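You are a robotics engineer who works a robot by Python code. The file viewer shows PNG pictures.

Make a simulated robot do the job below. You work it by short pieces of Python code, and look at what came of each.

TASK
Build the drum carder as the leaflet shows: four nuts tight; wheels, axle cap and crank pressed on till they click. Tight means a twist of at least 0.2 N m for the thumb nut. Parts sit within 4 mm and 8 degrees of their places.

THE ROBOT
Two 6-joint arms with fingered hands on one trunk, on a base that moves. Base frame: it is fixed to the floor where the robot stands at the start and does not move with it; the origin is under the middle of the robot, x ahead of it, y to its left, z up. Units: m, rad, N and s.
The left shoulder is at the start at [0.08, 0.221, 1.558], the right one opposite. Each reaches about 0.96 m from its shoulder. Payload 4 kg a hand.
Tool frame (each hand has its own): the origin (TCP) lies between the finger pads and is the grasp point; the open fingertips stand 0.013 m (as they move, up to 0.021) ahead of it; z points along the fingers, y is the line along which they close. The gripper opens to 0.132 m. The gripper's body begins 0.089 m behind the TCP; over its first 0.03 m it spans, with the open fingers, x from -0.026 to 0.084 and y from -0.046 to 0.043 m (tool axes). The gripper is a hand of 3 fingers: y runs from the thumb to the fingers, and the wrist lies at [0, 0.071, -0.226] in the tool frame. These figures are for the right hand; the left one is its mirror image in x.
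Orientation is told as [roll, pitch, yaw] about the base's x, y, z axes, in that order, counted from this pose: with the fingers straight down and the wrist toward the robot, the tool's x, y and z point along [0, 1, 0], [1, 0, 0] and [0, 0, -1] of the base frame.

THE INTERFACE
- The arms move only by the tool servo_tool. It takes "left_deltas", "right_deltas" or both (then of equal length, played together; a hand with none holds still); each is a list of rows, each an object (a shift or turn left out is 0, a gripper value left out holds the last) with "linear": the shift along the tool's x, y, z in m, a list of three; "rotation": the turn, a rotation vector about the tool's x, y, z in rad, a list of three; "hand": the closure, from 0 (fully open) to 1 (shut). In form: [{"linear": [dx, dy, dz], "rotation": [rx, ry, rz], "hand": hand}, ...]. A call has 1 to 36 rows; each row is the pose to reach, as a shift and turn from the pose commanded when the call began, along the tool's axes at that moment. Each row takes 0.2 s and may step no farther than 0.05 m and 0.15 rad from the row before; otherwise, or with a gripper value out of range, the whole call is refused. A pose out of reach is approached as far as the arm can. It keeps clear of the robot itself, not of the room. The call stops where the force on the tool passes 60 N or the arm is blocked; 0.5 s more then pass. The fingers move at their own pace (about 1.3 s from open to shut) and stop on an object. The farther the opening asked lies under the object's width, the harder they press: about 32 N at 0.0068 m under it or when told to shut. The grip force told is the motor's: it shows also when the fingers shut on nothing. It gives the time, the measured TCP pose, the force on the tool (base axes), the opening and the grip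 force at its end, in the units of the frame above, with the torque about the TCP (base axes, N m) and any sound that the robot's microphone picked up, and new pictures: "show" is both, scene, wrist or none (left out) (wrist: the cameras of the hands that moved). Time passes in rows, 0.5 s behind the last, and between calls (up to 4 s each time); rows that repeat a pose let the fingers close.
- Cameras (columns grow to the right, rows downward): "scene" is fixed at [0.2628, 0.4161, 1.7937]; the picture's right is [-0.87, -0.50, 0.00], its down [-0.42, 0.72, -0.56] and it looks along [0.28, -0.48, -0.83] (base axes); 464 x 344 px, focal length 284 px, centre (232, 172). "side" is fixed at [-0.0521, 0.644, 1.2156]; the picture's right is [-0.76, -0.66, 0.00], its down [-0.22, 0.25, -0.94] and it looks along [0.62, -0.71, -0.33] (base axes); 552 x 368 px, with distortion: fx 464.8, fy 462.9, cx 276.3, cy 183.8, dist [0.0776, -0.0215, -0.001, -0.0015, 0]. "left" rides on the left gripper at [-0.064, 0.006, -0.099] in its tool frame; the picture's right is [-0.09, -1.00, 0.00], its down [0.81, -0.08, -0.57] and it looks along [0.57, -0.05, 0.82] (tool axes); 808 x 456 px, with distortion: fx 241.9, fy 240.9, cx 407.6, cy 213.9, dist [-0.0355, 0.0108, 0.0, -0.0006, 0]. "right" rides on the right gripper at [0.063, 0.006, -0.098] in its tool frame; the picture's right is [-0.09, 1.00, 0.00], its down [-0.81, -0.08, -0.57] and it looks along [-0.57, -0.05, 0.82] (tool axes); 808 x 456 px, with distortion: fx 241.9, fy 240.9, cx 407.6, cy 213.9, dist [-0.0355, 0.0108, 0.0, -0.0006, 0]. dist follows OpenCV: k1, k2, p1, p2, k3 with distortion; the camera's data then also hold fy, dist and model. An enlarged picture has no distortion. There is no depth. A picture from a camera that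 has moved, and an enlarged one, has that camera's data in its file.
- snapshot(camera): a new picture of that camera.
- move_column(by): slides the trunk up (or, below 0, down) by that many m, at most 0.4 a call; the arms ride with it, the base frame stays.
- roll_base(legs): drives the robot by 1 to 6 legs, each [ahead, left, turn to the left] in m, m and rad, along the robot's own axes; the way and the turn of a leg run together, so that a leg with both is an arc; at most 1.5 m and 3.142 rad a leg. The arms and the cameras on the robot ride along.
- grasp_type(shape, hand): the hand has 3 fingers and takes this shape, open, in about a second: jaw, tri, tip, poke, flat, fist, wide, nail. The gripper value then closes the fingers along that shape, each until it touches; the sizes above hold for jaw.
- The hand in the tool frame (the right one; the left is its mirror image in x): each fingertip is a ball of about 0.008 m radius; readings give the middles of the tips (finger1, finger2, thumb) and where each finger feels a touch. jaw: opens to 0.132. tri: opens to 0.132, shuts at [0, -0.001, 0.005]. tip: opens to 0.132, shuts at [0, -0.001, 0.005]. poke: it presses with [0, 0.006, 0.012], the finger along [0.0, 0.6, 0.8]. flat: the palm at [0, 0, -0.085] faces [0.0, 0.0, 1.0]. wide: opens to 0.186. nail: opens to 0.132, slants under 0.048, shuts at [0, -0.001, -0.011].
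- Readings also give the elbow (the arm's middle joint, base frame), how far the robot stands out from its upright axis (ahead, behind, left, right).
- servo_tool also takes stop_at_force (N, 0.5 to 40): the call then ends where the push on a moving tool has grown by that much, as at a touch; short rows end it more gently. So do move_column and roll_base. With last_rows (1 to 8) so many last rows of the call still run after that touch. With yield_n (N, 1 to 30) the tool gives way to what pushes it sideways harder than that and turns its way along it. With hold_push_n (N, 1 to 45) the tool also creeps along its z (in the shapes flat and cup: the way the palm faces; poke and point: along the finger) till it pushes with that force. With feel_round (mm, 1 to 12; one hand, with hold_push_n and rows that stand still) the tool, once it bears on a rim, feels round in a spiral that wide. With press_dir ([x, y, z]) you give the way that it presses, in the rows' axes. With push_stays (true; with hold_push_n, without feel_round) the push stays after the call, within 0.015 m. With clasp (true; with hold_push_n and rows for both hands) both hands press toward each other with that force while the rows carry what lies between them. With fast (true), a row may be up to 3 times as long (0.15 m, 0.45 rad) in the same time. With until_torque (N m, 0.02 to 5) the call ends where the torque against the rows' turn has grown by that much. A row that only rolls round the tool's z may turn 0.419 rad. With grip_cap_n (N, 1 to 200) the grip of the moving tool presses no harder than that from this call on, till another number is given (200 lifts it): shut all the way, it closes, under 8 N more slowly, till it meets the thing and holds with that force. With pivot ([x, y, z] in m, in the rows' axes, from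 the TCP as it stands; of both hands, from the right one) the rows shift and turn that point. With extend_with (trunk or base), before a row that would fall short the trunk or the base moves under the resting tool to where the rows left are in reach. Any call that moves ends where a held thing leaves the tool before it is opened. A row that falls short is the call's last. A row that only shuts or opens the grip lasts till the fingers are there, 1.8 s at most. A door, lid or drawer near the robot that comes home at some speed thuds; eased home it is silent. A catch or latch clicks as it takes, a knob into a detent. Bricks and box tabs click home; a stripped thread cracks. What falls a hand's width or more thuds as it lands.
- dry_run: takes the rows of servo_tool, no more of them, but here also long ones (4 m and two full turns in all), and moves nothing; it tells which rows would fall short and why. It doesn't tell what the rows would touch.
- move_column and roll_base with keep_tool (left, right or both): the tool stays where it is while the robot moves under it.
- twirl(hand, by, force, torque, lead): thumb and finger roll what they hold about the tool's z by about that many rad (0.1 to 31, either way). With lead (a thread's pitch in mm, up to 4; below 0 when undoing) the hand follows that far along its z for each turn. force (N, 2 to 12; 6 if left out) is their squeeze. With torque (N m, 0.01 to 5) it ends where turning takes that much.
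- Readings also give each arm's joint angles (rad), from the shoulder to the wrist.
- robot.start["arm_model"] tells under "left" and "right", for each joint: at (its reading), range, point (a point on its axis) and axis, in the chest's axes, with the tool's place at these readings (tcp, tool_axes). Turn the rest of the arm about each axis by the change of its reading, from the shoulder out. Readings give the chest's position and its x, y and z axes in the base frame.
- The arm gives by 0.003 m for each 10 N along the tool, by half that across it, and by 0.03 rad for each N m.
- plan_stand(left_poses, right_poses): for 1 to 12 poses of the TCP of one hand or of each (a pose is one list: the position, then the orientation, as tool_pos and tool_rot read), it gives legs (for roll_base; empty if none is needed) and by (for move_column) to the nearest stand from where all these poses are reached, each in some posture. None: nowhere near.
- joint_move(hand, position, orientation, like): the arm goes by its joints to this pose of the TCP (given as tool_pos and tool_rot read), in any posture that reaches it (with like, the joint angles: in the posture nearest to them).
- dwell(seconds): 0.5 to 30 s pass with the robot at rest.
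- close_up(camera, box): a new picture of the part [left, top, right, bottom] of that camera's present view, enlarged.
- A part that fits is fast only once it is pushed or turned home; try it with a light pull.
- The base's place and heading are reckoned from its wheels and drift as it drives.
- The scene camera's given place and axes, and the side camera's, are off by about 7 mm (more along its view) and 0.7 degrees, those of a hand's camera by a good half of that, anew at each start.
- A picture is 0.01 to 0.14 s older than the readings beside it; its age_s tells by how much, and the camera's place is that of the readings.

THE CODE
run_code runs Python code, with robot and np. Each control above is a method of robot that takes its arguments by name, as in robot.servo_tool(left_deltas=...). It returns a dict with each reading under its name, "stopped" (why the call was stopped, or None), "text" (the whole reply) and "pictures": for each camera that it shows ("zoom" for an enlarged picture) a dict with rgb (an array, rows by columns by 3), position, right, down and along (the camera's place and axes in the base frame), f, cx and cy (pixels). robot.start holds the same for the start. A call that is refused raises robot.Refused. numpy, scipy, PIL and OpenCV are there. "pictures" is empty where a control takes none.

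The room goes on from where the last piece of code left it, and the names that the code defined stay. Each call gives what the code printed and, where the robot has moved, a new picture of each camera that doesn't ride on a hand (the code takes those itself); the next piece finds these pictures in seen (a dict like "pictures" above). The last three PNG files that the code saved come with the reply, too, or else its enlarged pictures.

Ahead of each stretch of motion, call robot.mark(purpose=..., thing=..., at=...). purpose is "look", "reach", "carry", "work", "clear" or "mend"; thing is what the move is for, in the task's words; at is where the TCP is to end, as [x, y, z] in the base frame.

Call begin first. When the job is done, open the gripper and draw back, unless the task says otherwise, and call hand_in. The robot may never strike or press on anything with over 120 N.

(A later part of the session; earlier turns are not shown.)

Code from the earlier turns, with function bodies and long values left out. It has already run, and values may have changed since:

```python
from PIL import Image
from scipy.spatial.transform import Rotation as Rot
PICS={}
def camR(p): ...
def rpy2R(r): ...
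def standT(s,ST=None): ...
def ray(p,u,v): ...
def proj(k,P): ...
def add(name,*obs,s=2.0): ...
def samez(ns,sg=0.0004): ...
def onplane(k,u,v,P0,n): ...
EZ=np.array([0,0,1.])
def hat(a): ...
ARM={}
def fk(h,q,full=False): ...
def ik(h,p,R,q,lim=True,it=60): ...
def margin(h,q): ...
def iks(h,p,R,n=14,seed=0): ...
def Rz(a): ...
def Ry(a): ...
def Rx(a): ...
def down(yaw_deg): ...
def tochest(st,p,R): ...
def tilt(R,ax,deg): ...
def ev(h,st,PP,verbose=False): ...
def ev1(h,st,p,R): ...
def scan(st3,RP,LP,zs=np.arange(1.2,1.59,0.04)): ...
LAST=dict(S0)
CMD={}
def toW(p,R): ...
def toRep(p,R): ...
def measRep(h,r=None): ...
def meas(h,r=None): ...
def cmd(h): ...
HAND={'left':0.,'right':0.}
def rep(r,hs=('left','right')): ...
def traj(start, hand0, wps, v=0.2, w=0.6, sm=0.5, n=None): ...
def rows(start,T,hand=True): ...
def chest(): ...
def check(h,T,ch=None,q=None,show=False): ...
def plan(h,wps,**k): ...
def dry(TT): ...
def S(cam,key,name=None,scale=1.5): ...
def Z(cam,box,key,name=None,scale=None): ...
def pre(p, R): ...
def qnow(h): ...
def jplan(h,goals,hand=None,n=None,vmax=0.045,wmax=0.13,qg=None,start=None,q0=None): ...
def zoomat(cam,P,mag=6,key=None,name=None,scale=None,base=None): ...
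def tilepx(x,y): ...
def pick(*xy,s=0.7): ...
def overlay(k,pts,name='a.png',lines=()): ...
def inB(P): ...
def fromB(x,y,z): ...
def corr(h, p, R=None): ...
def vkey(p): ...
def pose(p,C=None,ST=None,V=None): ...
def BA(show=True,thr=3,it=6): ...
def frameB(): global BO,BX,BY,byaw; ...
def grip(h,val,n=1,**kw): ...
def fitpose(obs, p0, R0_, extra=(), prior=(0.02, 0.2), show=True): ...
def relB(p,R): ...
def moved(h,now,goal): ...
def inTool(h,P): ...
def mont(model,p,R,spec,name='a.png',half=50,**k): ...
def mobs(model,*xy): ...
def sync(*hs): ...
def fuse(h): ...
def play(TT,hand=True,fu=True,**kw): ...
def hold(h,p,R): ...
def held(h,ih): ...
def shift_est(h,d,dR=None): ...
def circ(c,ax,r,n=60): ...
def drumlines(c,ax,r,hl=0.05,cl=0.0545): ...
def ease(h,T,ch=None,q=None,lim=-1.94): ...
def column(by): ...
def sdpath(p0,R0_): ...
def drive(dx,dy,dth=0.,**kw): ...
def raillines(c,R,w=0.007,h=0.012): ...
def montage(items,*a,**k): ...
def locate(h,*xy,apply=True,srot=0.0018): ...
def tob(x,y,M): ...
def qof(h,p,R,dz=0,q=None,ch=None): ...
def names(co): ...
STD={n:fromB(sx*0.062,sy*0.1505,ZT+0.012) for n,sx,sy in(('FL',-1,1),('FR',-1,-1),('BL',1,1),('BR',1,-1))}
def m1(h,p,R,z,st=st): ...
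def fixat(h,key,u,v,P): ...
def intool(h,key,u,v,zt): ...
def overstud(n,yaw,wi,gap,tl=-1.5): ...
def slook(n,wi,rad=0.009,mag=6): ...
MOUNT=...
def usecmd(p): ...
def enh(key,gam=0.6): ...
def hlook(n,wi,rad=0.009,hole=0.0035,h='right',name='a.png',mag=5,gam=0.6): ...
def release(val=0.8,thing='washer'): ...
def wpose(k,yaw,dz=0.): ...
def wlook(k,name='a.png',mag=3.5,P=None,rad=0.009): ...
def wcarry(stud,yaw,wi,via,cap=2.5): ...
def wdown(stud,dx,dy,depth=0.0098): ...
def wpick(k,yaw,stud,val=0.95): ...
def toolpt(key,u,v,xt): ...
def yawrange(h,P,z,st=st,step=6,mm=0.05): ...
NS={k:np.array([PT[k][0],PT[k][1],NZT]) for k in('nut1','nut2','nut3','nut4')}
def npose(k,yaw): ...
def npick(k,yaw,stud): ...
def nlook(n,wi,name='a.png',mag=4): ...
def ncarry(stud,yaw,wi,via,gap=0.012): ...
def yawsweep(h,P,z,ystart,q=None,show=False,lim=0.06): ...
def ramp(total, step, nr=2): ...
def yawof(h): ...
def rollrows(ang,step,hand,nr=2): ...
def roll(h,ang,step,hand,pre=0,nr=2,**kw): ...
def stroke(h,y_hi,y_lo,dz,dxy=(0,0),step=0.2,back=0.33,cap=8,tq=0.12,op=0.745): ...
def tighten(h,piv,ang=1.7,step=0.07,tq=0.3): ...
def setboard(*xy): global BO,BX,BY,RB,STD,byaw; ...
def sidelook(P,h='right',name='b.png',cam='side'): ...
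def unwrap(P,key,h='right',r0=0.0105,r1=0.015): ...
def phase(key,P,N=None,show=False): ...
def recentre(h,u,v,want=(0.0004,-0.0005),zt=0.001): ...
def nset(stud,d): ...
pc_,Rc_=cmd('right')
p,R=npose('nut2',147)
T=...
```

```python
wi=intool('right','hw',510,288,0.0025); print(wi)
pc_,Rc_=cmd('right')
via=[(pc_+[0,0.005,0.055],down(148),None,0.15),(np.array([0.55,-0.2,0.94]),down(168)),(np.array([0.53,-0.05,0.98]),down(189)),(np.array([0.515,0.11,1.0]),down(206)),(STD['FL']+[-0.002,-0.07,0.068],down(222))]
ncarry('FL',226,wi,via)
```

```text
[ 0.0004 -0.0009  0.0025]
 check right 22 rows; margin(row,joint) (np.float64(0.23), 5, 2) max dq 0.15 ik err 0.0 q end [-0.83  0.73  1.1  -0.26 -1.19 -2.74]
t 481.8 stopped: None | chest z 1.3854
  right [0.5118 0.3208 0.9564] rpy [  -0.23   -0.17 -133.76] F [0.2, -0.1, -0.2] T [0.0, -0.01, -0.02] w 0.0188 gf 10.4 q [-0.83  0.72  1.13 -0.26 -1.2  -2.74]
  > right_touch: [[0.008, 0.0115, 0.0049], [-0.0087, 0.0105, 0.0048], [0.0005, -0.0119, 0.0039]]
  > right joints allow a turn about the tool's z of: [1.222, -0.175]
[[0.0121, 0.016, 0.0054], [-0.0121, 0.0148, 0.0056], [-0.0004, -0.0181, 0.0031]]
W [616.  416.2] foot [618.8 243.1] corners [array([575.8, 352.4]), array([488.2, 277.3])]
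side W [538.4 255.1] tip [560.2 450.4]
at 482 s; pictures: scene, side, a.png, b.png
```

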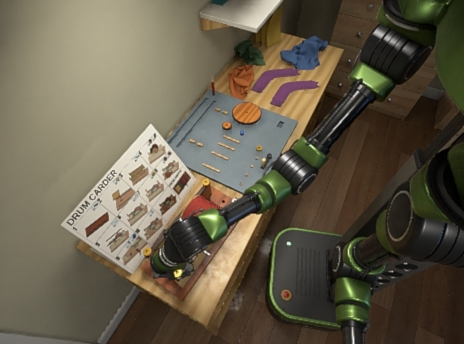

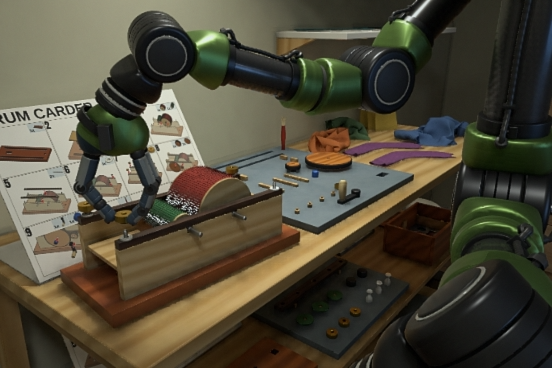

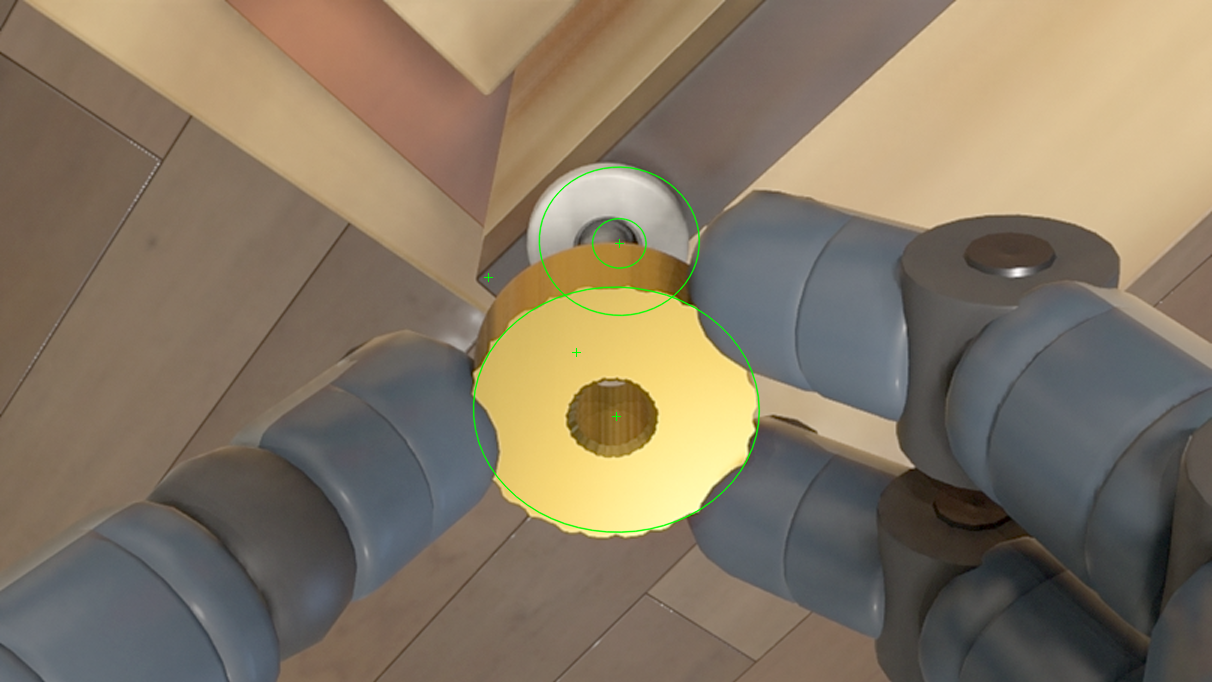

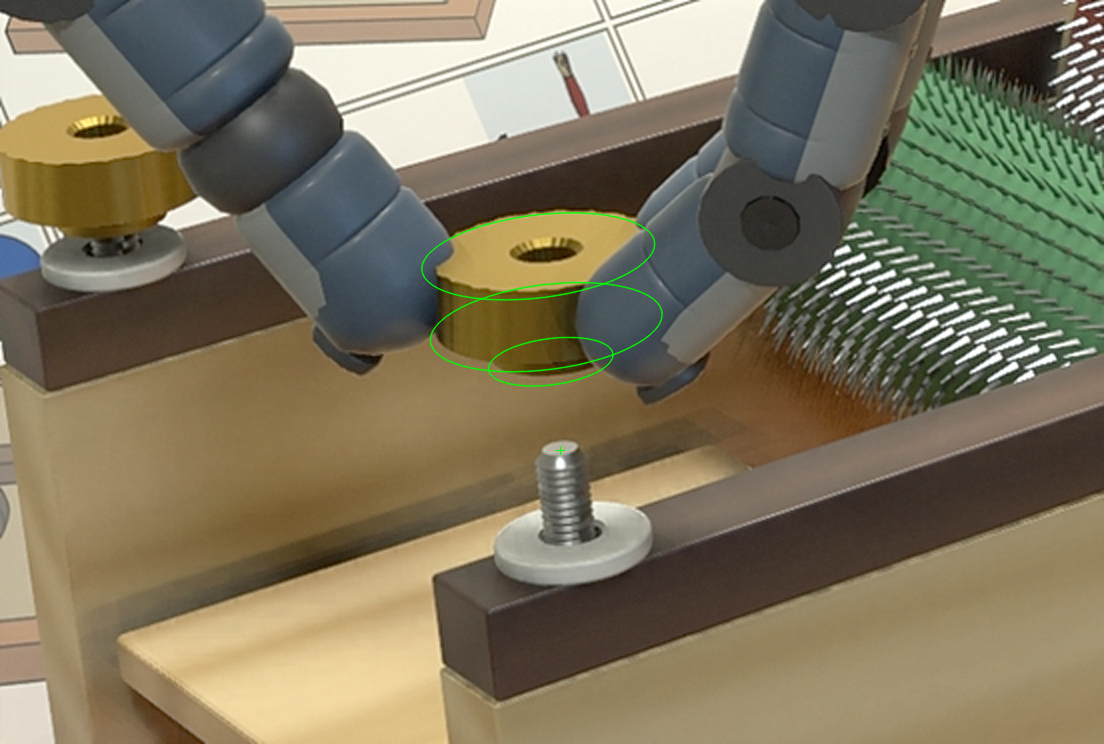

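```python
nset('FL',[0.0006,0.0007])
if np.linalg.norm(LAST['right_force'][:2])<3 and cmd('right')[0][2]<0.941:
    robot.mark(purpose='work',thing='thumb nut',at=[float(x) for x in cmd('right')[0]])
    r=roll('right',np.radians(56),0.2,1.0,stop_at_force=10)
```

```text
check right 8 rows; margin(row,joint) (np.float64(0.265), 1, 5) max dq 0.02 ik err 0.0 q end [-0.83  0.72  1.06 -0.27 -1.13 -2.72]
t 484.1 stopped: stopped in row 8 (right hand): the force on the tool changed by as much as was asked; the commanded pose now lies on the row's line, as far along as the tool got | chest z 1.3854
  right [0.512  0.3216 0.9374] rpy [  -0.23   -0.29 -133.76] F [-0.3, 1.2, 1.0] T [-0.01, 0.03, 0.02] w 0.0188 gf 10.2 q [-0.83  0.71  1.08 -0.26 -1.15 -2.73]
  > right_touch: [[0.0081, 0.0111, 0.0046], [-0.008, 0.0102, 0.0048], [0.0002, -0.0118, 0.0048]]
  > right joints allow a turn about the tool's z of: [1.222, -0.175]
  > stopped in row 8 (right hand): the force on the tool changed by as much as was asked; the commanded pose now lies on the row's line, as far along as the tool got
  (on line) [0.5121 0.3218 0.9374]
went down 21.4701944165665
t 486.1 stopped: None | chest z 1.3854
  right [0.5135 0.3204 0.9387] rpy [  0.34   0.23 170.08] F [0.1, 0.2, 0.9] T [0.02, 0.03, 0.06] w 0.0191 gf 10.0 q [-0.9   0.95  0.64 -0.7  -1.5  -1.69]
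  > right_touch: [[0.0075, 0.0113, 0.0043], [-0.0071, 0.0102, 0.0052], [0.0005, -0.0115, 0.0039]]
  > right joints allow a turn about the tool's z of: [0.175, -1.222]
  yaw -134.0 -> 170.0 pos err mm [ 1.3 -1.4  1.3] tips [[0.0121, 0.016, 0.0054], [-0.0119, 0.014, 0.0048], [-0.0004, -0.0176, 0.0042]]
at 486 s; pictures: scene, side, b.png
```

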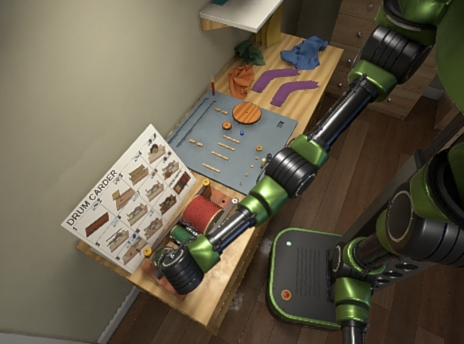

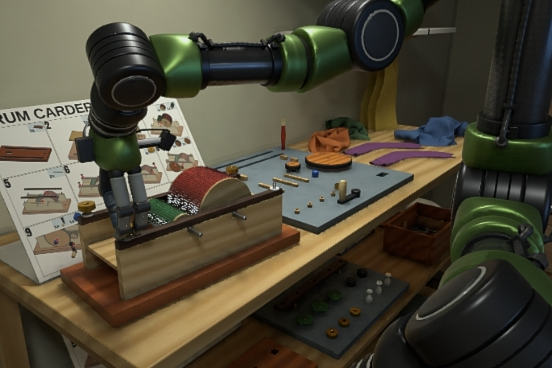

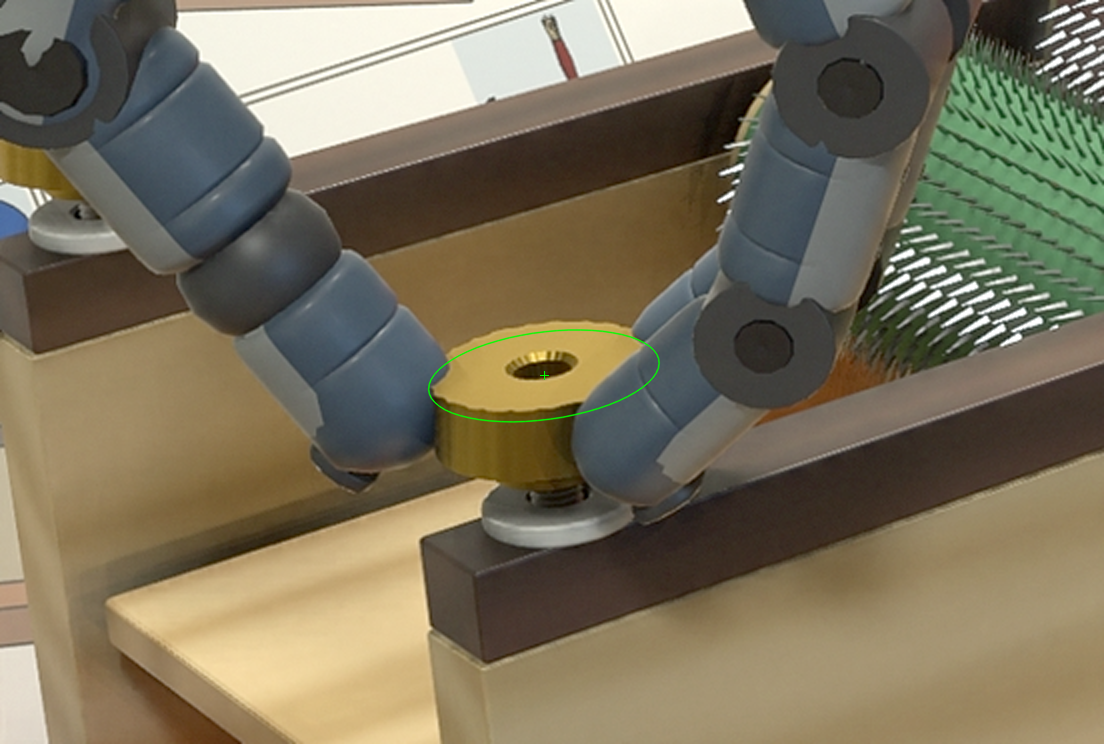

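```python
outL={}
for k,p in PICS.items():
    if p.get('cam')=='left' and 'tool' in p:
        pm,Rm=p['tool']['left']; o=(Rm.T@(np.array(p['position'])-pm)*1000).round(1); outL[tuple(o)]=np.degrees(Rot.from_matrix(Rm.T@camR(p)).as_rotvec()).round(2)
print(outL)
for z in(1.42,1.44,1.46,1.48,1.5): 
    pc,Rc=chest(); pc=pc.copy(); pc[2]=z
    print('BL',z,yawsweep('left',STD['BL']+[0,0,0.019],z,170))
for z in(1.55,1.57,1.585): print('FL',z,yawsweep('left',STD['FL']+[0,0,0.019],z,170))
pc_,Rc_=cmd('right')
TR=traj((pc_,Rc_),0.74,[(pc_+[0,0,0.025],None,None,0.08),(np.array([0.51,0.22,0.99]),down(176)),(np.array([0.515,0.09,1.0]),down(178)),(np.array([0.535,-0.06,0.975]),down(168)),(np.array([0.556,-0.165,0.90]),down(150))],v=0.245,w=0.73)
check('right',TR)
PBL=np.r_[STD['BL'][:2],0.937]
TL=jplan('left',[(np.array([0.30,0.42,0.96]),down(188)),(np.array([0.50,0.35,1.0]),down(184)),(PBL+[0,0,0.045],down(182)),(PBL+[0,0,0.022],down(182))],hand=0.74)
check('left',TL,show=True)
```

```text
{(np.float64(-67.2), np.float64(3.7), np.float64(-98.7)): array([-26.52,  29.26, -92.03]), (np.float64(-64.6), np.float64(6.0), np.float64(-99.7)): array([-26.5 ,  29.23, -92.06]), (np.float64(-65.9), np.float64(6.4), np.float64(-98.1)): array([-26.45,  29.16, -91.99]), (np.float64(-65.6), np.float64(6.9), np.float64(-97.9)): array([-26.48,  29.03, -91.88])}
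BL 1.42 ((88, 4), (190, 5), 102)
BL 1.44 ((80, 4), (190, 5), 110)
BL 1.46 ((58, 2), (190, 5), 132)
BL 1.48 ((70, 2), (190, 5), 120)
BL 1.5 ((80, 2), (190, 5), 110)
FL 1.55 ((82, 4), (196, 5), 114)
FL 1.57 ((70, 4), (198, 5), 128)
FL 1.585 ((56, 4), (198, 5), 142)
 check right 15 rows; margin(row,joint) (np.float64(0.172), 8, 4) max dq 0.27 ik err 0.0 q end [-0.22 -0.13  2.15 -0.61 -1.65 -2.2 ]
    0 [0.0738 0.4056 0.8247] [ 1.45 -0.22  2.02  0.71 -1.81  1.64] 0.0 elbow [0.0865 0.0653 1.011 ]
    1 [0.0923 0.4167 0.8387] [ 1.37 -0.2   2.04  0.69 -1.81  1.73] 0.0 elbow [0.0812 0.0745 1.0099]
    2 [0.1237 0.4296 0.8599] [ 1.25 -0.16  2.07  0.67 -1.79  1.86] 0.0 elbow [0.0763 0.0886 1.0088]
    3 [0.1594 0.4377 0.8818] [ 1.13 -0.12  2.11  0.64 -1.78  1.99] 0.0 elbow [0.0749 0.1031 1.0082]
    4 [0.1963 0.4402 0.903 ] [ 1.02 -0.08  2.13  0.62 -1.77  2.11] 0.0 elbow [0.0768 0.1166 1.0082]
    5 [0.2355 0.4371 0.9247] [ 0.91 -0.05  2.16  0.6  -1.76  2.23] 0.0 elbow [0.0815 0.1293 1.0086]
    6 [0.2725 0.4299 0.9439] [ 0.8  -0.01  2.18  0.57 -1.74  2.34] 0.0 elbow [0.0884 0.1403 1.0095]
    7 [0.3107 0.4221 0.9581] [ 0.7   0.03  2.18  0.54 -1.73  2.43] 0.0 elbow [0.0992 0.1527 1.0112]
    8 [0.3528 0.4137 0.9678] [ 0.59  0.08  2.15  0.49 -1.71  2.51] 0.0 elbow [0.1153 0.1661 1.0144]
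    9 [0.3933 0.4032 0.975 ] [ 0.49  0.14  2.11  0.44 -1.69  2.58] 0.0 elbow [0.1339 0.1767 1.0186]
    10 [0.4322 0.3883 0.9831] [ 0.39  0.19  2.06  0.4  -1.67  2.64] 0.0 elbow [0.1535 0.1833 1.0236]
    11 [0.4695 0.3702 0.9912] [ 0.3   0.24  2.02  0.36 -1.65  2.7 ] 0.0 elbow [0.1737 0.1868 1.0293]
    12 [0.5094 0.3542 0.9947] [ 0.22  0.29  1.95  0.32 -1.61  2.75] 0.0 elbow [0.1963 0.1894 1.037 ]
    13 [0.5492 0.3428 0.9924] [ 0.15  0.35  1.85  0.29 -1.56  2.78] 0.0 elbow [0.2194 0.1917 1.0465]
    14 [0.5897 0.3319 0.987 ] [ 0.1   0.42  1.73  0.26 -1.5   2.8 ] 0.0 elbow [0.2435 0.1929 1.0581]
    15 [0.6199 0.3208 0.9765] [ 0.05  0.46  1.62  0.24 -1.43  2.82] 0.0 elbow [0.2597 0.1909 1.0665]
    16 [0.6348 0.3141 0.9656] [ 0.03  0.48  1.56  0.23 -1.38  2.82] 0.0 elbow [0.2665 0.1887 1.0699]
    17 [0.6361 0.3134 0.959 ] [ 0.03  0.48  1.55  0.23 -1.36  2.82] 0.0 elbow [0.2655 0.1879 1.0691]
 check left 18 rows; margin(row,joint) (np.float64(0.182), 16, 5) max dq 0.13 ik err 0.0 q end [ 0.03  0.48  1.55  0.23 -1.36  2.82]
at 486 s; pictures: none, as the robot has not moved
```

```python
def fullmargin(h,P,dx,dy,z):
    pc,Rc=chest(); pc=pc+[dx,dy,0]; pc[2]=z; sh=pc+Rc@ARM[h]['pt'][1]; az=np.degrees(np.arctan2(*(P-sh)[[1,0]]))
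    q,e=qof(h,P,down(az+140),ch=(pc,Rc),q=np.array([0,0.3,1.4,-0.6,-1.3,-2.0]) if h=='right' else np.array([0,0.3,1.4,0.6,-1.3,2.0]))
    for rel in range(140,-1,-5):
        q,e=ik(h,Rc.T@(P-pc),Rc.T@down(az+rel),q,lim=False)
        if e>1e-3: return '   --   '
    return '%5.2f/%.2f'%(q[4]+2.007,q[2])
zs=np.arange(1.50,1.59,0.01); print('    ',zs.round(2))
for h,n in(('left','FL'),('right','FR')):
    for dy in(-0.03,-0.06,-0.09,-0.125):
        print(n,dy,' '.join(fullmargin(h,STD[n]+[0,0,0.019],0,dy,z) for z in zs))
```

```text
[1.5  1.51 1.52 1.53 1.54 1.55 1.56 1.57 1.58 1.59]
FL -0.03 -0.26/1.02 -0.23/0.98 -0.19/0.94 -0.16/0.90 -0.12/0.85 -0.08/0.80 -0.04/0.75  0.00/0.68  0.06/0.60  0.12/0.51
FL -0.06 -0.22/0.92 -0.19/0.88 -0.15/0.84 -0.11/0.79 -0.07/0.73 -0.03/0.67  0.03/0.59  0.09/0.50  0.18/0.34    --   
FL -0.09 -0.17/0.80 -0.13/0.75 -0.09/0.69 -0.04/0.63  0.01/0.55  0.08/0.44  0.20/0.24    --       --       --   
FL -0.125 -0.07/0.59 -0.02/0.51  0.06/0.39    --       --       --       --       --       --       --   
FR -0.03 -0.37/1.32 -0.34/1.29 -0.31/1.26 -0.28/1.23 -0.25/1.19 -0.22/1.16 -0.18/1.12 -0.15/1.08 -0.12/1.04 -0.08/0.99
FR -0.06 -0.33/1.21 -0.30/1.18 -0.27/1.14 -0.24/1.11 -0.21/1.07 -0.17/1.03 -0.14/0.99 -0.10/0.94 -0.06/0.89 -0.02/0.84
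FR -0.09 -0.28/1.08 -0.25/1.04 -0.22/1.00 -0.18/0.96 -0.15/0.92 -0.11/0.87 -0.07/0.82 -0.03/0.77  0.01/0.70  0.06/0.63
FR -0.125 -0.20/0.89 -0.17/0.84 -0.13/0.80 -0.09/0.74 -0.05/0.68  0.00/0.61  0.06/0.53  0.14/0.40    --       --
at 486 s; pictures: none, as the robot has not moved
```

```python
MOUNT['left']=(np.array([-0.0648,0.0055,-0.0987]),Rot.from_rotvec(np.radians(np.mean(list(outL.values()),0))).as_matrix())
robot.mark(purpose='clear',thing='thumb nut',at=[0.556,-0.165,0.90])
r=play({'right':[(pc_,Rc_,0.74)]},fu=False)
robot.mark(purpose='reach',thing='thumb nut',at=[float(x) for x in PBL])
pl,Rl=cmd('left')
r=play({'right':TR,'left':[(pl,Rl,HAND['left'])]*3+TL})
r=robot.move_column(by=0.077,keep_tool='left'); rep(r); sync('right'); fuse('left')
def hwlook(h,P,rad=0.013,mag=4,name='a.png'):
    z=zoomat(h,P,mag=mag,key='hw',scale=1.3); usecmd(z); enh('hw',0.8)
    overlay('hw',{'':P},name,[circ(P,EZ,rad)]); print('pred px',proj('hw',P).round(1))
hwlook('left',PBL); sidelook(PBL,'left')
```

```text
t 487.2 stopped: None | chest z 1.3854
  right [0.5122 0.3209 0.9375] rpy [  0.06  -0.11 170.14] F [0.8, -0.1, -0.7] T [0.02, 0.01, -0.01] w 0.0348 gf 0.0 q [-0.89  0.94  0.66 -0.69 -1.5  -1.7 ]
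  > left_mean force: [0.15, 0.06, 0.17]
  > right_mean force: [-0.03, -0.24, 0.13]
  > right joints allow a turn about the tool's z of: [0.175, -1.222]
t 492.6 stopped: None | chest z 1.385
  right [ 0.557  -0.1649  0.9007] rpy [  0.11   0.   150.14] F [-0.3, 0.1, -0.5] T [0.03, 0.02, 0.01] w 0.0354 gf 0.0 q [-0.23 -0.13  2.17 -0.62 -1.66 -2.2 ]
  left [0.6358 0.314  0.9573] rpy [  -0.23   -0.17 -177.82] F [-0.6, -0.5, 0.4] T [-0.02, 0.01, 0.0] w 0.0335 gf 0.0 q [ 0.03  0.46  1.57  0.23 -1.37  2.82]
  > left joints allow a turn about the tool's z of: [1.396, -0.175]
  > right joints allow a turn about the tool's z of: [0.524, -0.698]
t 494.3 stopped: None | chest z 1.4613
  left [0.6359 0.3138 0.9571] rpy [  -0.23   -0.17 -177.82] F [0.6, 0.6, -0.3] T [0.0, -0.01, -0.01] w 0.0335 gf 0.0 q [ 0.03  0.41  1.42  0.24 -1.18  2.77]
  right [ 0.5569 -0.1648  0.9778] rpy [  0.11   0.   150.14] F [0.4, -0.6, -0.1] T [0.01, -0.01, 0.01] w 0.0354 gf 0.1 q [-0.23 -0.13  2.17 -0.62 -1.66 -2.2 ]
pred px [526.  305.3]
side pred [545.5 373.6]
at 494 s; pictures: scene, side, a.png, b.png
```

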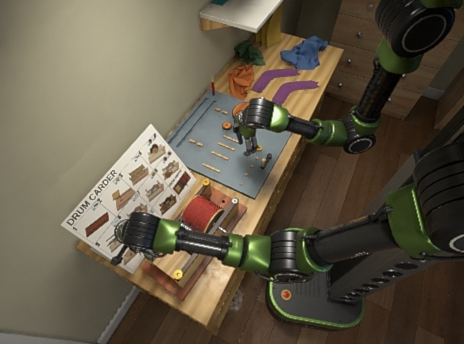

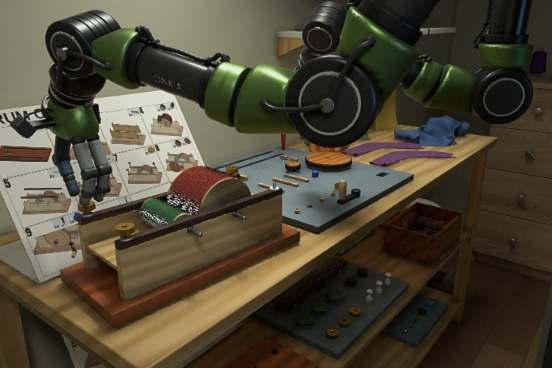

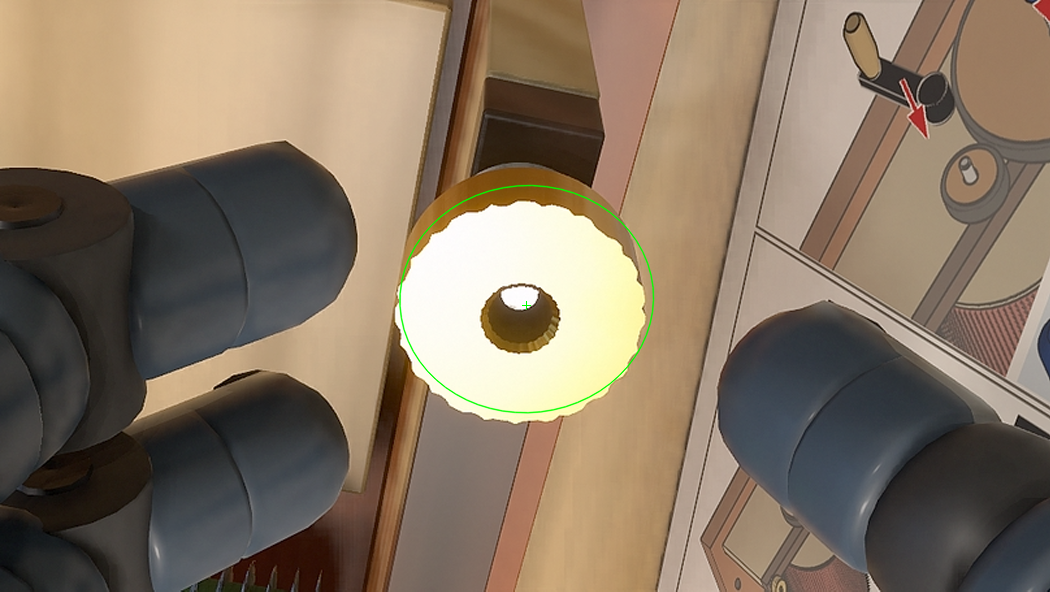

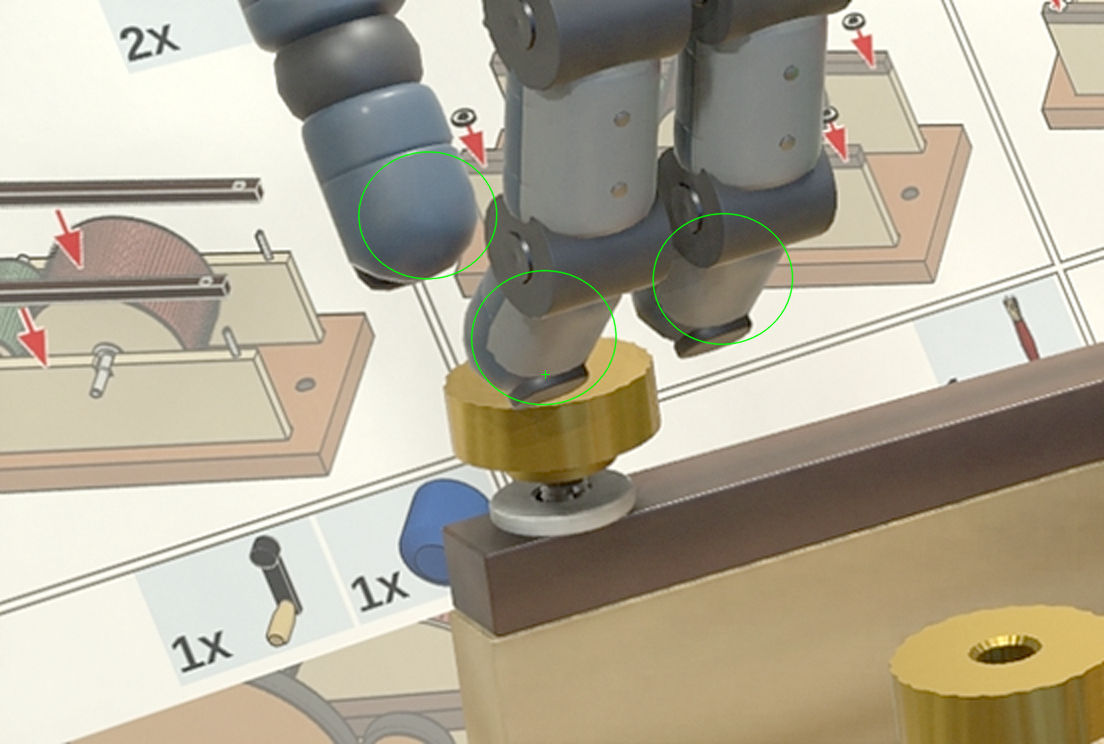

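```python
shift_est('left',np.array([0.0008,0.0021,0]))
R=down(185); p=PBL-R@np.array([0,-0.0005,0.0012])
r=play({'left':plan('left',[(p+[0,0,0.012],R,0.745),(p,R,0.745)],v=0.03,sm=0.2)},fu=False)
robot.mark(purpose='work',thing='thumb nut',at=[float(x) for x in p-[0,0,0.0045]])
r=play({'left':[(p,R,1.0),(p,R,1.0)]},fu=False,grip_cap_n=10); print(LAST['left_fingertips'])
hwlook('left',PBL)
print(robot.dry_run(left_deltas=rollrows(np.radians(120),0.2,1.0))['text'])
```

```text
t 495.7 stopped: None | chest z 1.4612
  left [0.6341 0.3119 0.939 ] rpy [   0.      0.4  -175.24] F [-0.1, 1.6, 0.1] T [-0.02, 0.02, 0.03] w 0.0335 gf 0.0 q [ 0.02  0.39  1.4   0.22 -1.11  2.81]
  > left joints allow a turn about the tool's z of: [2.443, 0.0]
t 497.1 stopped: None | chest z 1.4617
  left [0.6346 0.312  0.9387] rpy [   0.      0.29 -175.24] F [1.6, 0.7, 0.4] T [-0.02, 0.04, -0.02] w 0.0186 gf 10.3 q [ 0.02  0.39  1.4   0.22 -1.11  2.81]
  > left_mean force: [0.42, -0.04, 0.15]
  > left_touch: [[-0.0079, 0.0108, 0.0053], [0.0087, 0.0106, 0.0059], [0.0002, -0.0122, 0.004]]
  > right_mean force: [-0.03, 0.0, 0.01]
  > left joints allow a turn about the tool's z of: [2.443, 0.0]
[[-0.0122, 0.0157, 0.0047], [0.0117, 0.0151, 0.0052], [0.0008, -0.019, 0.0044]]
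pred px [523.2 321. ]
every row is in reach
left fingertips at the last pose, as now bent (base frame): [[0.651, 0.322, 0.934], [0.628, 0.332, 0.934], [0.625, 0.296, 0.935]]
at 497 s; pictures: scene, side, a.png
```

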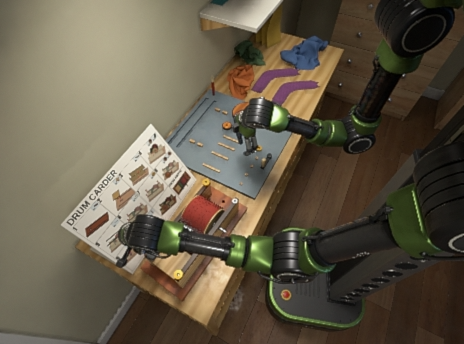

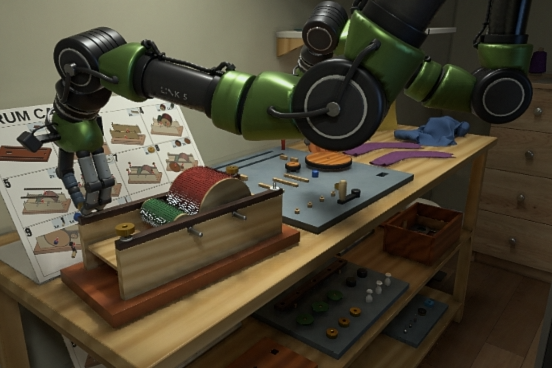

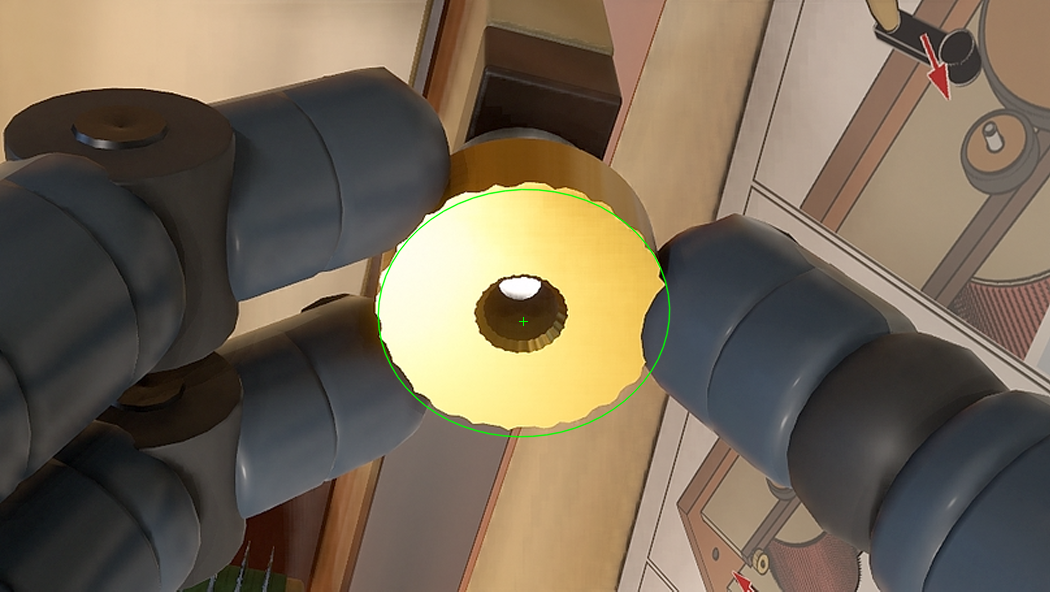

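```python
def brief(h,r,tag):
    LAST.update({k:v for k,v in r.items() if k!='pictures'}); t=np.array(LAST[h+'_fingertips'])*1000
    print(tag,'t',r['time_s'],'F',LAST[h+'_force'],'Tz',LAST[h+'_torque'][2],'gf',LAST[h+'_gripper_force'],'tips y',t[:,1].round(1),'err',((meas(h)[0]-cmd(h)[0])*1000).round(1),r['stopped'] or '')
    for l in r['text'].split('\n'):
        if 'sound' in l or 'crack' in l or 'click' in l: print('   >',l)
def afterroll(h,r,p,R,ang,lin=(0,0,0)):
    a=ang
    if r['stopped']:
        a=Rot.from_matrix(R.T@rpy2R(r[h+'_tool_rot'])).as_rotvec()[2]
        if a*ang<0 and abs(a)>0.3: a+=np.sign(ang)*2*np.pi
    CMD[h]=(p+R@np.array(lin),R@Rz(a)); return a
def turn(h,ang,step=0.22,cap=10,tq=0.11,close=True,nr=2):
    p,R=CMD[h]; rw=[dict(hand=1.0)]*int(close)+rollrows(ang,step,1.0,nr); kw=dict(until_torque=tq) if tq else {}
    r=robot.servo_tool(**{h+'_deltas':rw},stop_at_force=12,grip_cap_n=cap,**kw); HAND[h]=1.0; a=afterroll(h,r,p,R,ang); brief(h,r,'turn %.2f'%a); return r,a
def back(h,ang,lin=(0,0,0),step=0.36,op=0.745):
    p,R=CMD[h]; rw=[dict(hand=op)]+[dict(w,linear=[float(x) for x in lin]) for w in rollrows(-ang,step,op,2)]
    r=robot.servo_tool(**{h+'_deltas':rw},stop_at_force=5); HAND[h]=op; a=afterroll(h,r,p,R,-ang,lin); brief(h,r,'back %.2f'%a); return r
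def nutz(n,guess,name='b.png'):
    P=np.r_[STD[n][:2],guess]; zoomat('side',P,key='sw',scale=2); enh('sw',0.7); overlay('sw',{'':P},name,[circ(P,EZ,0.013)]); print('side pred',proj('sw',P).round(1),'px/mm',(proj('sw',P-[0,0,0.001])-proj('sw',P)).round(1))
A=np.radians(125); TOT=0
def cycles(h,A,n,first=False,**kw):
    global TOT
    for i in range(n):
        if not(first and i==0):
            r=back(h,A,lin=(0,0,A/2/np.pi*0.00095))
            if r['stopped']: return r
        r,a=turn(h,A,close=not(first and i==0),**kw); TOT+=a
        if r['stopped']: break
    print('total',round(TOT,2)); return r
r=cycles('left',A,4,first=True)
nutz('BL',0.937-TOT/2/np.pi*0.001)
```

```text
turn 2.18 t 500.2 F [0.5, -0.8, 0.5] Tz 0.05 gf 10.0 tips y [ 15.2  15.1 -19. ] err [-1.1 -1.5  0.3] 
back -2.18 t 503.6 F [0.0, -0.4, -0.3] Tz 0.02 gf 0.0 tips y [ 24.9  24.4 -26.8] err [-1.1 -1.   0.9] 
turn 2.18 t 507.7 F [-1.3, -0.8, 0.0] Tz 0.03 gf 10.0 tips y [ 15.9  16.1 -17.8] err [-1.2 -2.3 -0.2] 
back -2.18 t 511.1 F [0.1, 0.5, -0.5] Tz 0.0 gf 0.0 tips y [ 23.7  25.1 -26.2] err [-1.3 -1.9  0.6] 
turn 2.18 t 515.6 F [-0.7, 2.8, 0.2] Tz 0.0 gf 9.7 tips y [ 15.4  15.  -19.2] err [ 0.8 -2.3 -0.5] 
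back -2.18 t 519.2 F [0.2, 0.2, -1.1] Tz 0.0 gf 0.1 tips y [ 24.6  25.2 -26.4] err [-1.9 -3.   1.5] 
turn 2.18 t 522.9 F [-0.3, 5.8, 0.7] Tz 0.04 gf 9.4 tips y [ 15.6  12.9 -19.8] err [-0.4 -1.6  0.7] 
total 8.73
side pred [546.6 371.1] px/mm [1. 7.]
at 523 s; pictures: scene, side, b.png
```

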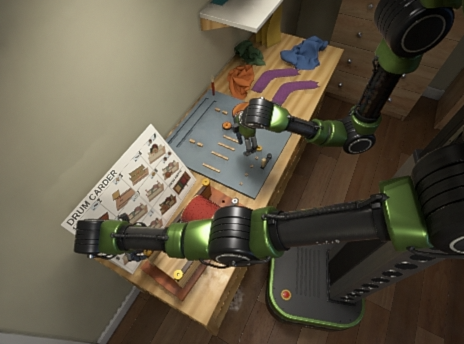

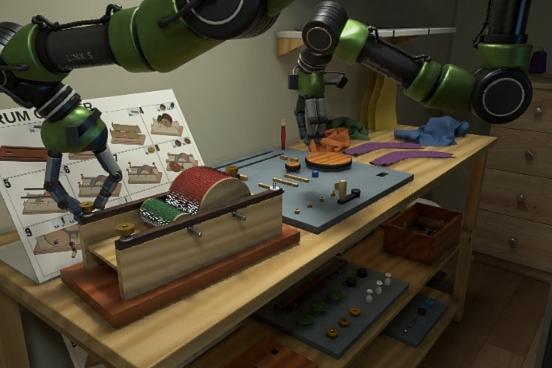

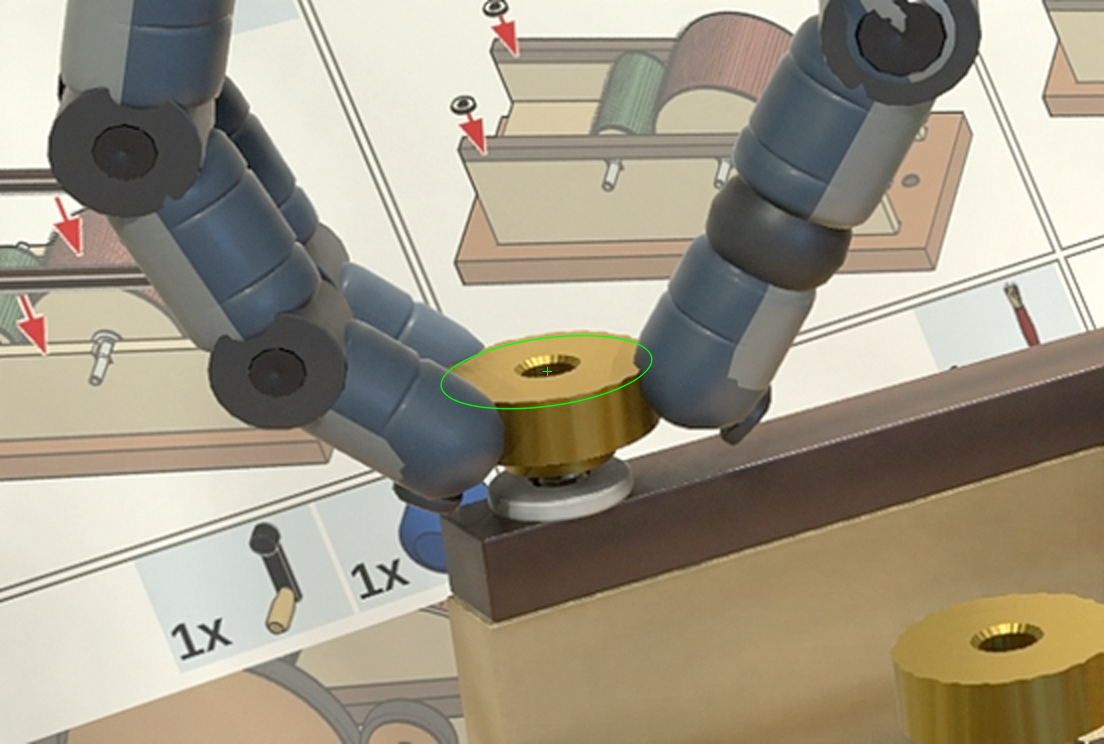

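```python
def cycles(h,A,n,first=False,gain=0.00022,pitch=0.00095,**kw):
    global TOT
    for i in range(n):
        if not(first and i==0):
            F=np.array(LAST[h+'_force']); F[2]=0; F=F*max(0,1-0.7/max(np.linalg.norm(F),1e-6)); d=np.clip(F*gain,-0.0015,0.0015)
            pc,Rc=cmd(h); lin=Rc.T@d+[0,0,A/2/np.pi*pitch]; shift_est(h,-d)
            r=back(h,A,lin=lin)
            if r['stopped']: return r
        r,a=turn(h,A,close=not(first and i==0),**kw); TOT+=a
        if r['stopped']: break
    print('total',round(TOT,2)); return r
r=cycles('left',A,5)
nutz('BL',0.9345)
```

```text
back -2.18 t 526.8 F [-0.1, 0.1, 0.3] Tz -0.01 gf 0.0 tips y [ 24.7  24.8 -24.9] err [-1.3 -3.   0.4] 
turn 2.18 t 530.8 F [1.7, 3.5, 0.7] Tz 0.02 gf 10.6 tips y [ 13.9  13.7 -20.6] err [-0.3 -0.8 -0.6] 
back -2.18 t 534.2 F [-0.3, 0.1, -1.1] Tz 0.02 gf 0.0 tips y [ 25.4  24.7 -26. ] err [-0.5 -0.8  0. ] 
turn 2.18 t 538.5 F [1.7, -0.7, -0.1] Tz 0.03 gf 10.6 tips y [ 14.4  14.3 -19.3] err [-0.1 -0.2  0.7] 
back -2.18 t 542.5 F [-0.3, -0.3, 0.5] Tz 0.02 gf 0.0 tips y [ 24.3  24.9 -26.4] err [-0.9 -0.9  0.2] 
turn 2.18 t 546.5 F [-0.6, -2.6, 0.4] Tz 0.04 gf 10.4 tips y [ 14.1  14.7 -19.7] err [-0.2 -1.7  0.6] 
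back -2.18 t 549.8 F [-0.4, 0.5, -0.3] Tz 0.02 gf 0.0 tips y [ 25.   25.2 -25.8] err [ 0.1 -1.9  0.6] 
turn 2.18 t 553.5 F [0.1, -2.3, 0.1] Tz 0.04 gf 10.3 tips y [ 14.6  14.6 -19.8] err [ 0.3 -1.7  1. ] 
back -2.18 t 556.9 F [0.3, -0.4, -0.8] Tz 0.01 gf 0.0 tips y [ 23.6  24.7 -26.5] err [-0.  -1.8  0.9] 
turn 2.18 t 561.0 F [-1.2, -2.1, 0.4] Tz 0.02 gf 9.6 tips y [ 15.6  15.3 -19.5] err [-1.1 -2.8  0.8] 
total 19.63
side pred [547.9 372.5] px/mm [1.  6.9]
at 561 s; pictures: scene, side, b.png
```

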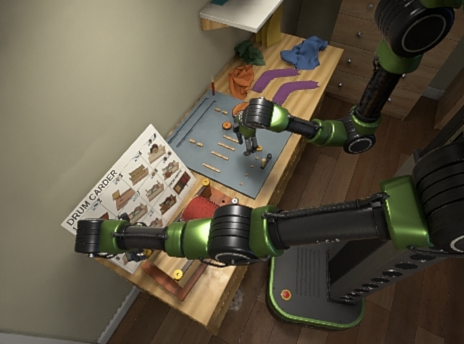

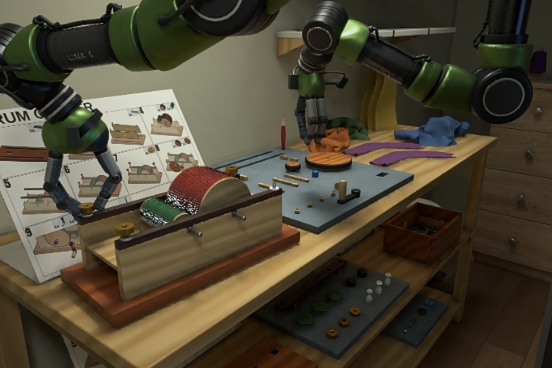

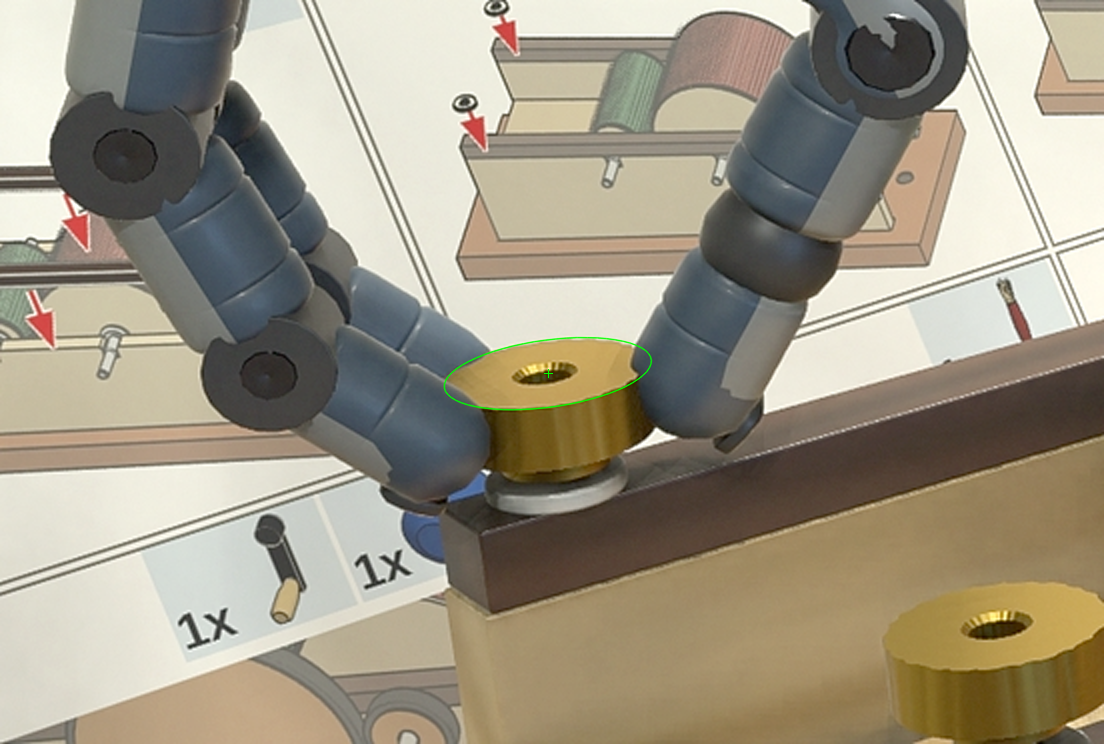

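```python
def cycles(h,A,n,first=False,gain=0.00018,pitch=0.00105,tstop=0.09,**kw):
    global TOT
    for i in range(n):
        if not(first and i==0):
            F=np.array(LAST[h+'_force']); F[2]=0; F=F*max(0,1-0.7/max(np.linalg.norm(F),1e-6)); d=np.clip(F*gain,-0.0015,0.0015)
            pc,Rc=cmd(h); lin=Rc.T@d+[0,0,A/2/np.pi*pitch]; shift_est(h,-d)
            r=back(h,A,lin=lin)
            if r['stopped']: return r
        r,a=turn(h,A,close=not(first and i==0),**kw); TOT+=a
        if r['stopped'] or LAST[h+'_torque'][2]>tstop: break
    print('total',round(TOT,2)); return r
r=cycles('left',A,5,tq=0.09,cap=12)
nutz('BL',0.9325)
```

```text
back -2.18 t 564.4 F [-0.2, 0.6, 1.7] Tz 0.0 gf 0.0 tips y [ 24.5  25.3 -25.7] err [-1.4 -1.4 -0.9] 
turn 2.18 t 568.5 F [-0.3, 0.3, -0.3] Tz 0.0 gf 11.8 tips y [ 14.2  13.2 -18.9] err [-0.2  0.2  0. ] 
back -2.18 t 572.7 F [-0.3, -0.2, 0.0] Tz 0.02 gf 0.0 tips y [ 24.7  25.3 -25.8] err [-0.5 -0.2  0.4] 
turn 2.18 t 577.1 F [0.3, 0.1, 0.5] Tz 0.01 gf 12.4 tips y [ 13.9  14.5 -19.1] err [-2.2 -0.9  0.3] 
back -2.18 t 581.2 F [0.1, -0.3, -1.1] Tz 0.02 gf 0.0 tips y [ 25.2  23.8 -25.9] err [-2.4 -1.2  1. ] 
turn 2.18 t 585.2 F [0.2, 0.3, 0.5] Tz 0.05 gf 12.2 tips y [ 15.5  13.7 -19.2] err [-2.3 -0.9  0.1] 
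back -2.18 t 588.6 F [0.1, 0.3, -0.1] Tz -0.01 gf 0.0 tips y [ 24.8  23.9 -26.8] err [-2.3 -1.3  1. ] 
turn 0.88 t 591.3 F [-0.4, -0.6, 0.4] Tz 0.02 gf 11.8 tips y [ 15.4  13.2 -20.2] err [-0.7 -1.4  0.8] stopped in row 7 (left hand): the torque grew by the amount asked; the commanded pose is now the measured one
total 27.06
side pred [549.6 368.6] px/mm [1. 7.]
at 591 s; pictures: scene, side, b.png
```

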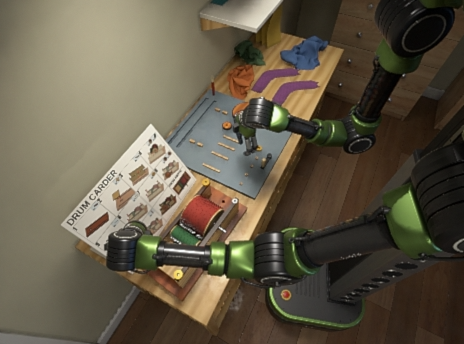

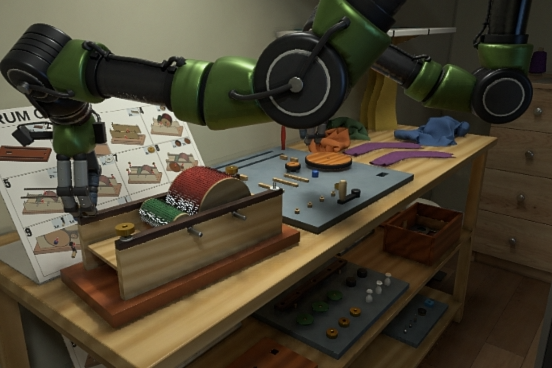

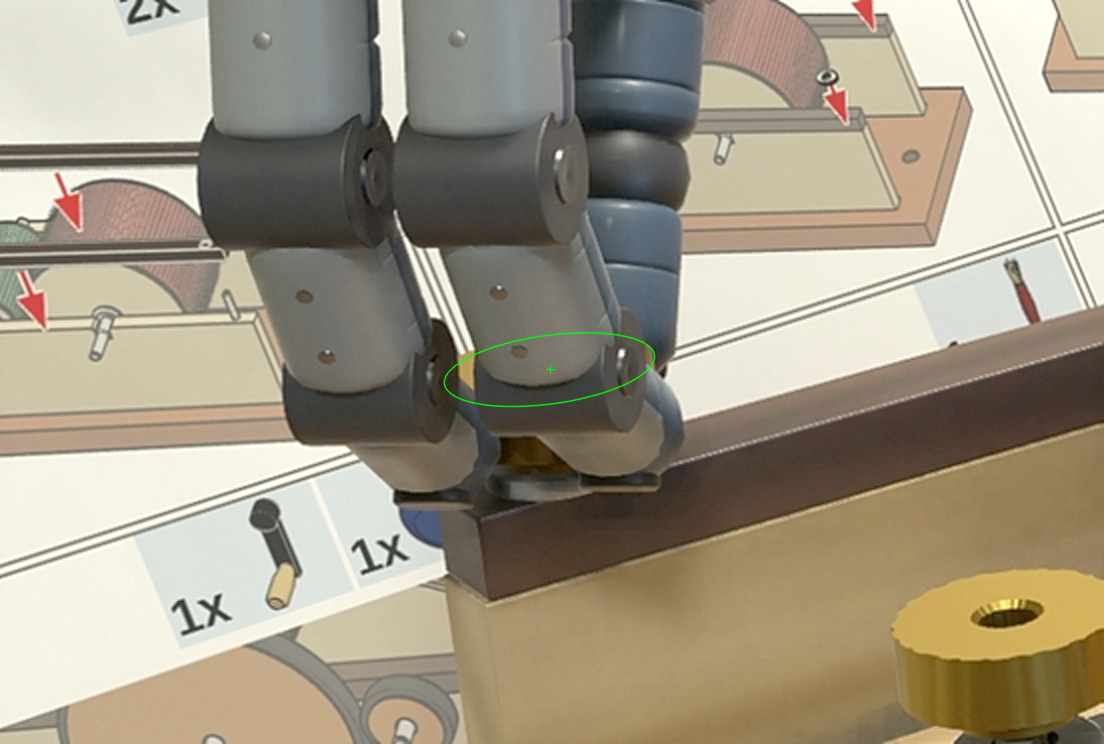

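```python
def squeeze(h):
    r=robot.servo_tool(**{h+'_deltas':[dict(hand=1.0)]*3},grip_cap_n=200); HAND[h]=1.0; brief(h,r,'squeeze')
def nphase(h,key):
    pc,Rc=cmd(h); P=pc+Rc@np.array([0,-0.0005,0.0012]); unwrap(P,key,h); ph=phase(key,P,24); print('   phase',ph); return ph
squeeze('left'); nphase('left','n0')
r,a=turn('left',1.2,step=0.07,cap=200,tq=0.22,close=False,nr=0); nphase('left','n1')
ims=[np.asarray(PICS[k]['rgb']).astype(np.uint8)[:,134:674] for k in('n0','n1')]; Image.fromarray(np.hstack(ims)).save('a.png')
```

```text
squeeze t 592.0 F [0.5, -1.9, -0.7] Tz -0.04 gf 22.5 tips y [ 14.8  12.1 -18.5] err [-0.4 -1.7  0.3] 
   phase (24, np.float64(5.83), np.float64(0.12), array([2.5, 0.8]))
turn 0.39 t 595.4 F [-1.5, -1.1, 0.5] Tz 0.14 gf 31.9 tips y [ 14.7  12.1 -18.5] err [-0.8 -2.8 -0.5] stopped in row 7 (left hand): the torque grew by the amount asked; the commanded pose is now the measured one
   phase (24, np.float64(0.38), np.float64(0.11), array([ 2.7, -0.4]))
at 595 s; pictures: scene, side, a.png
```

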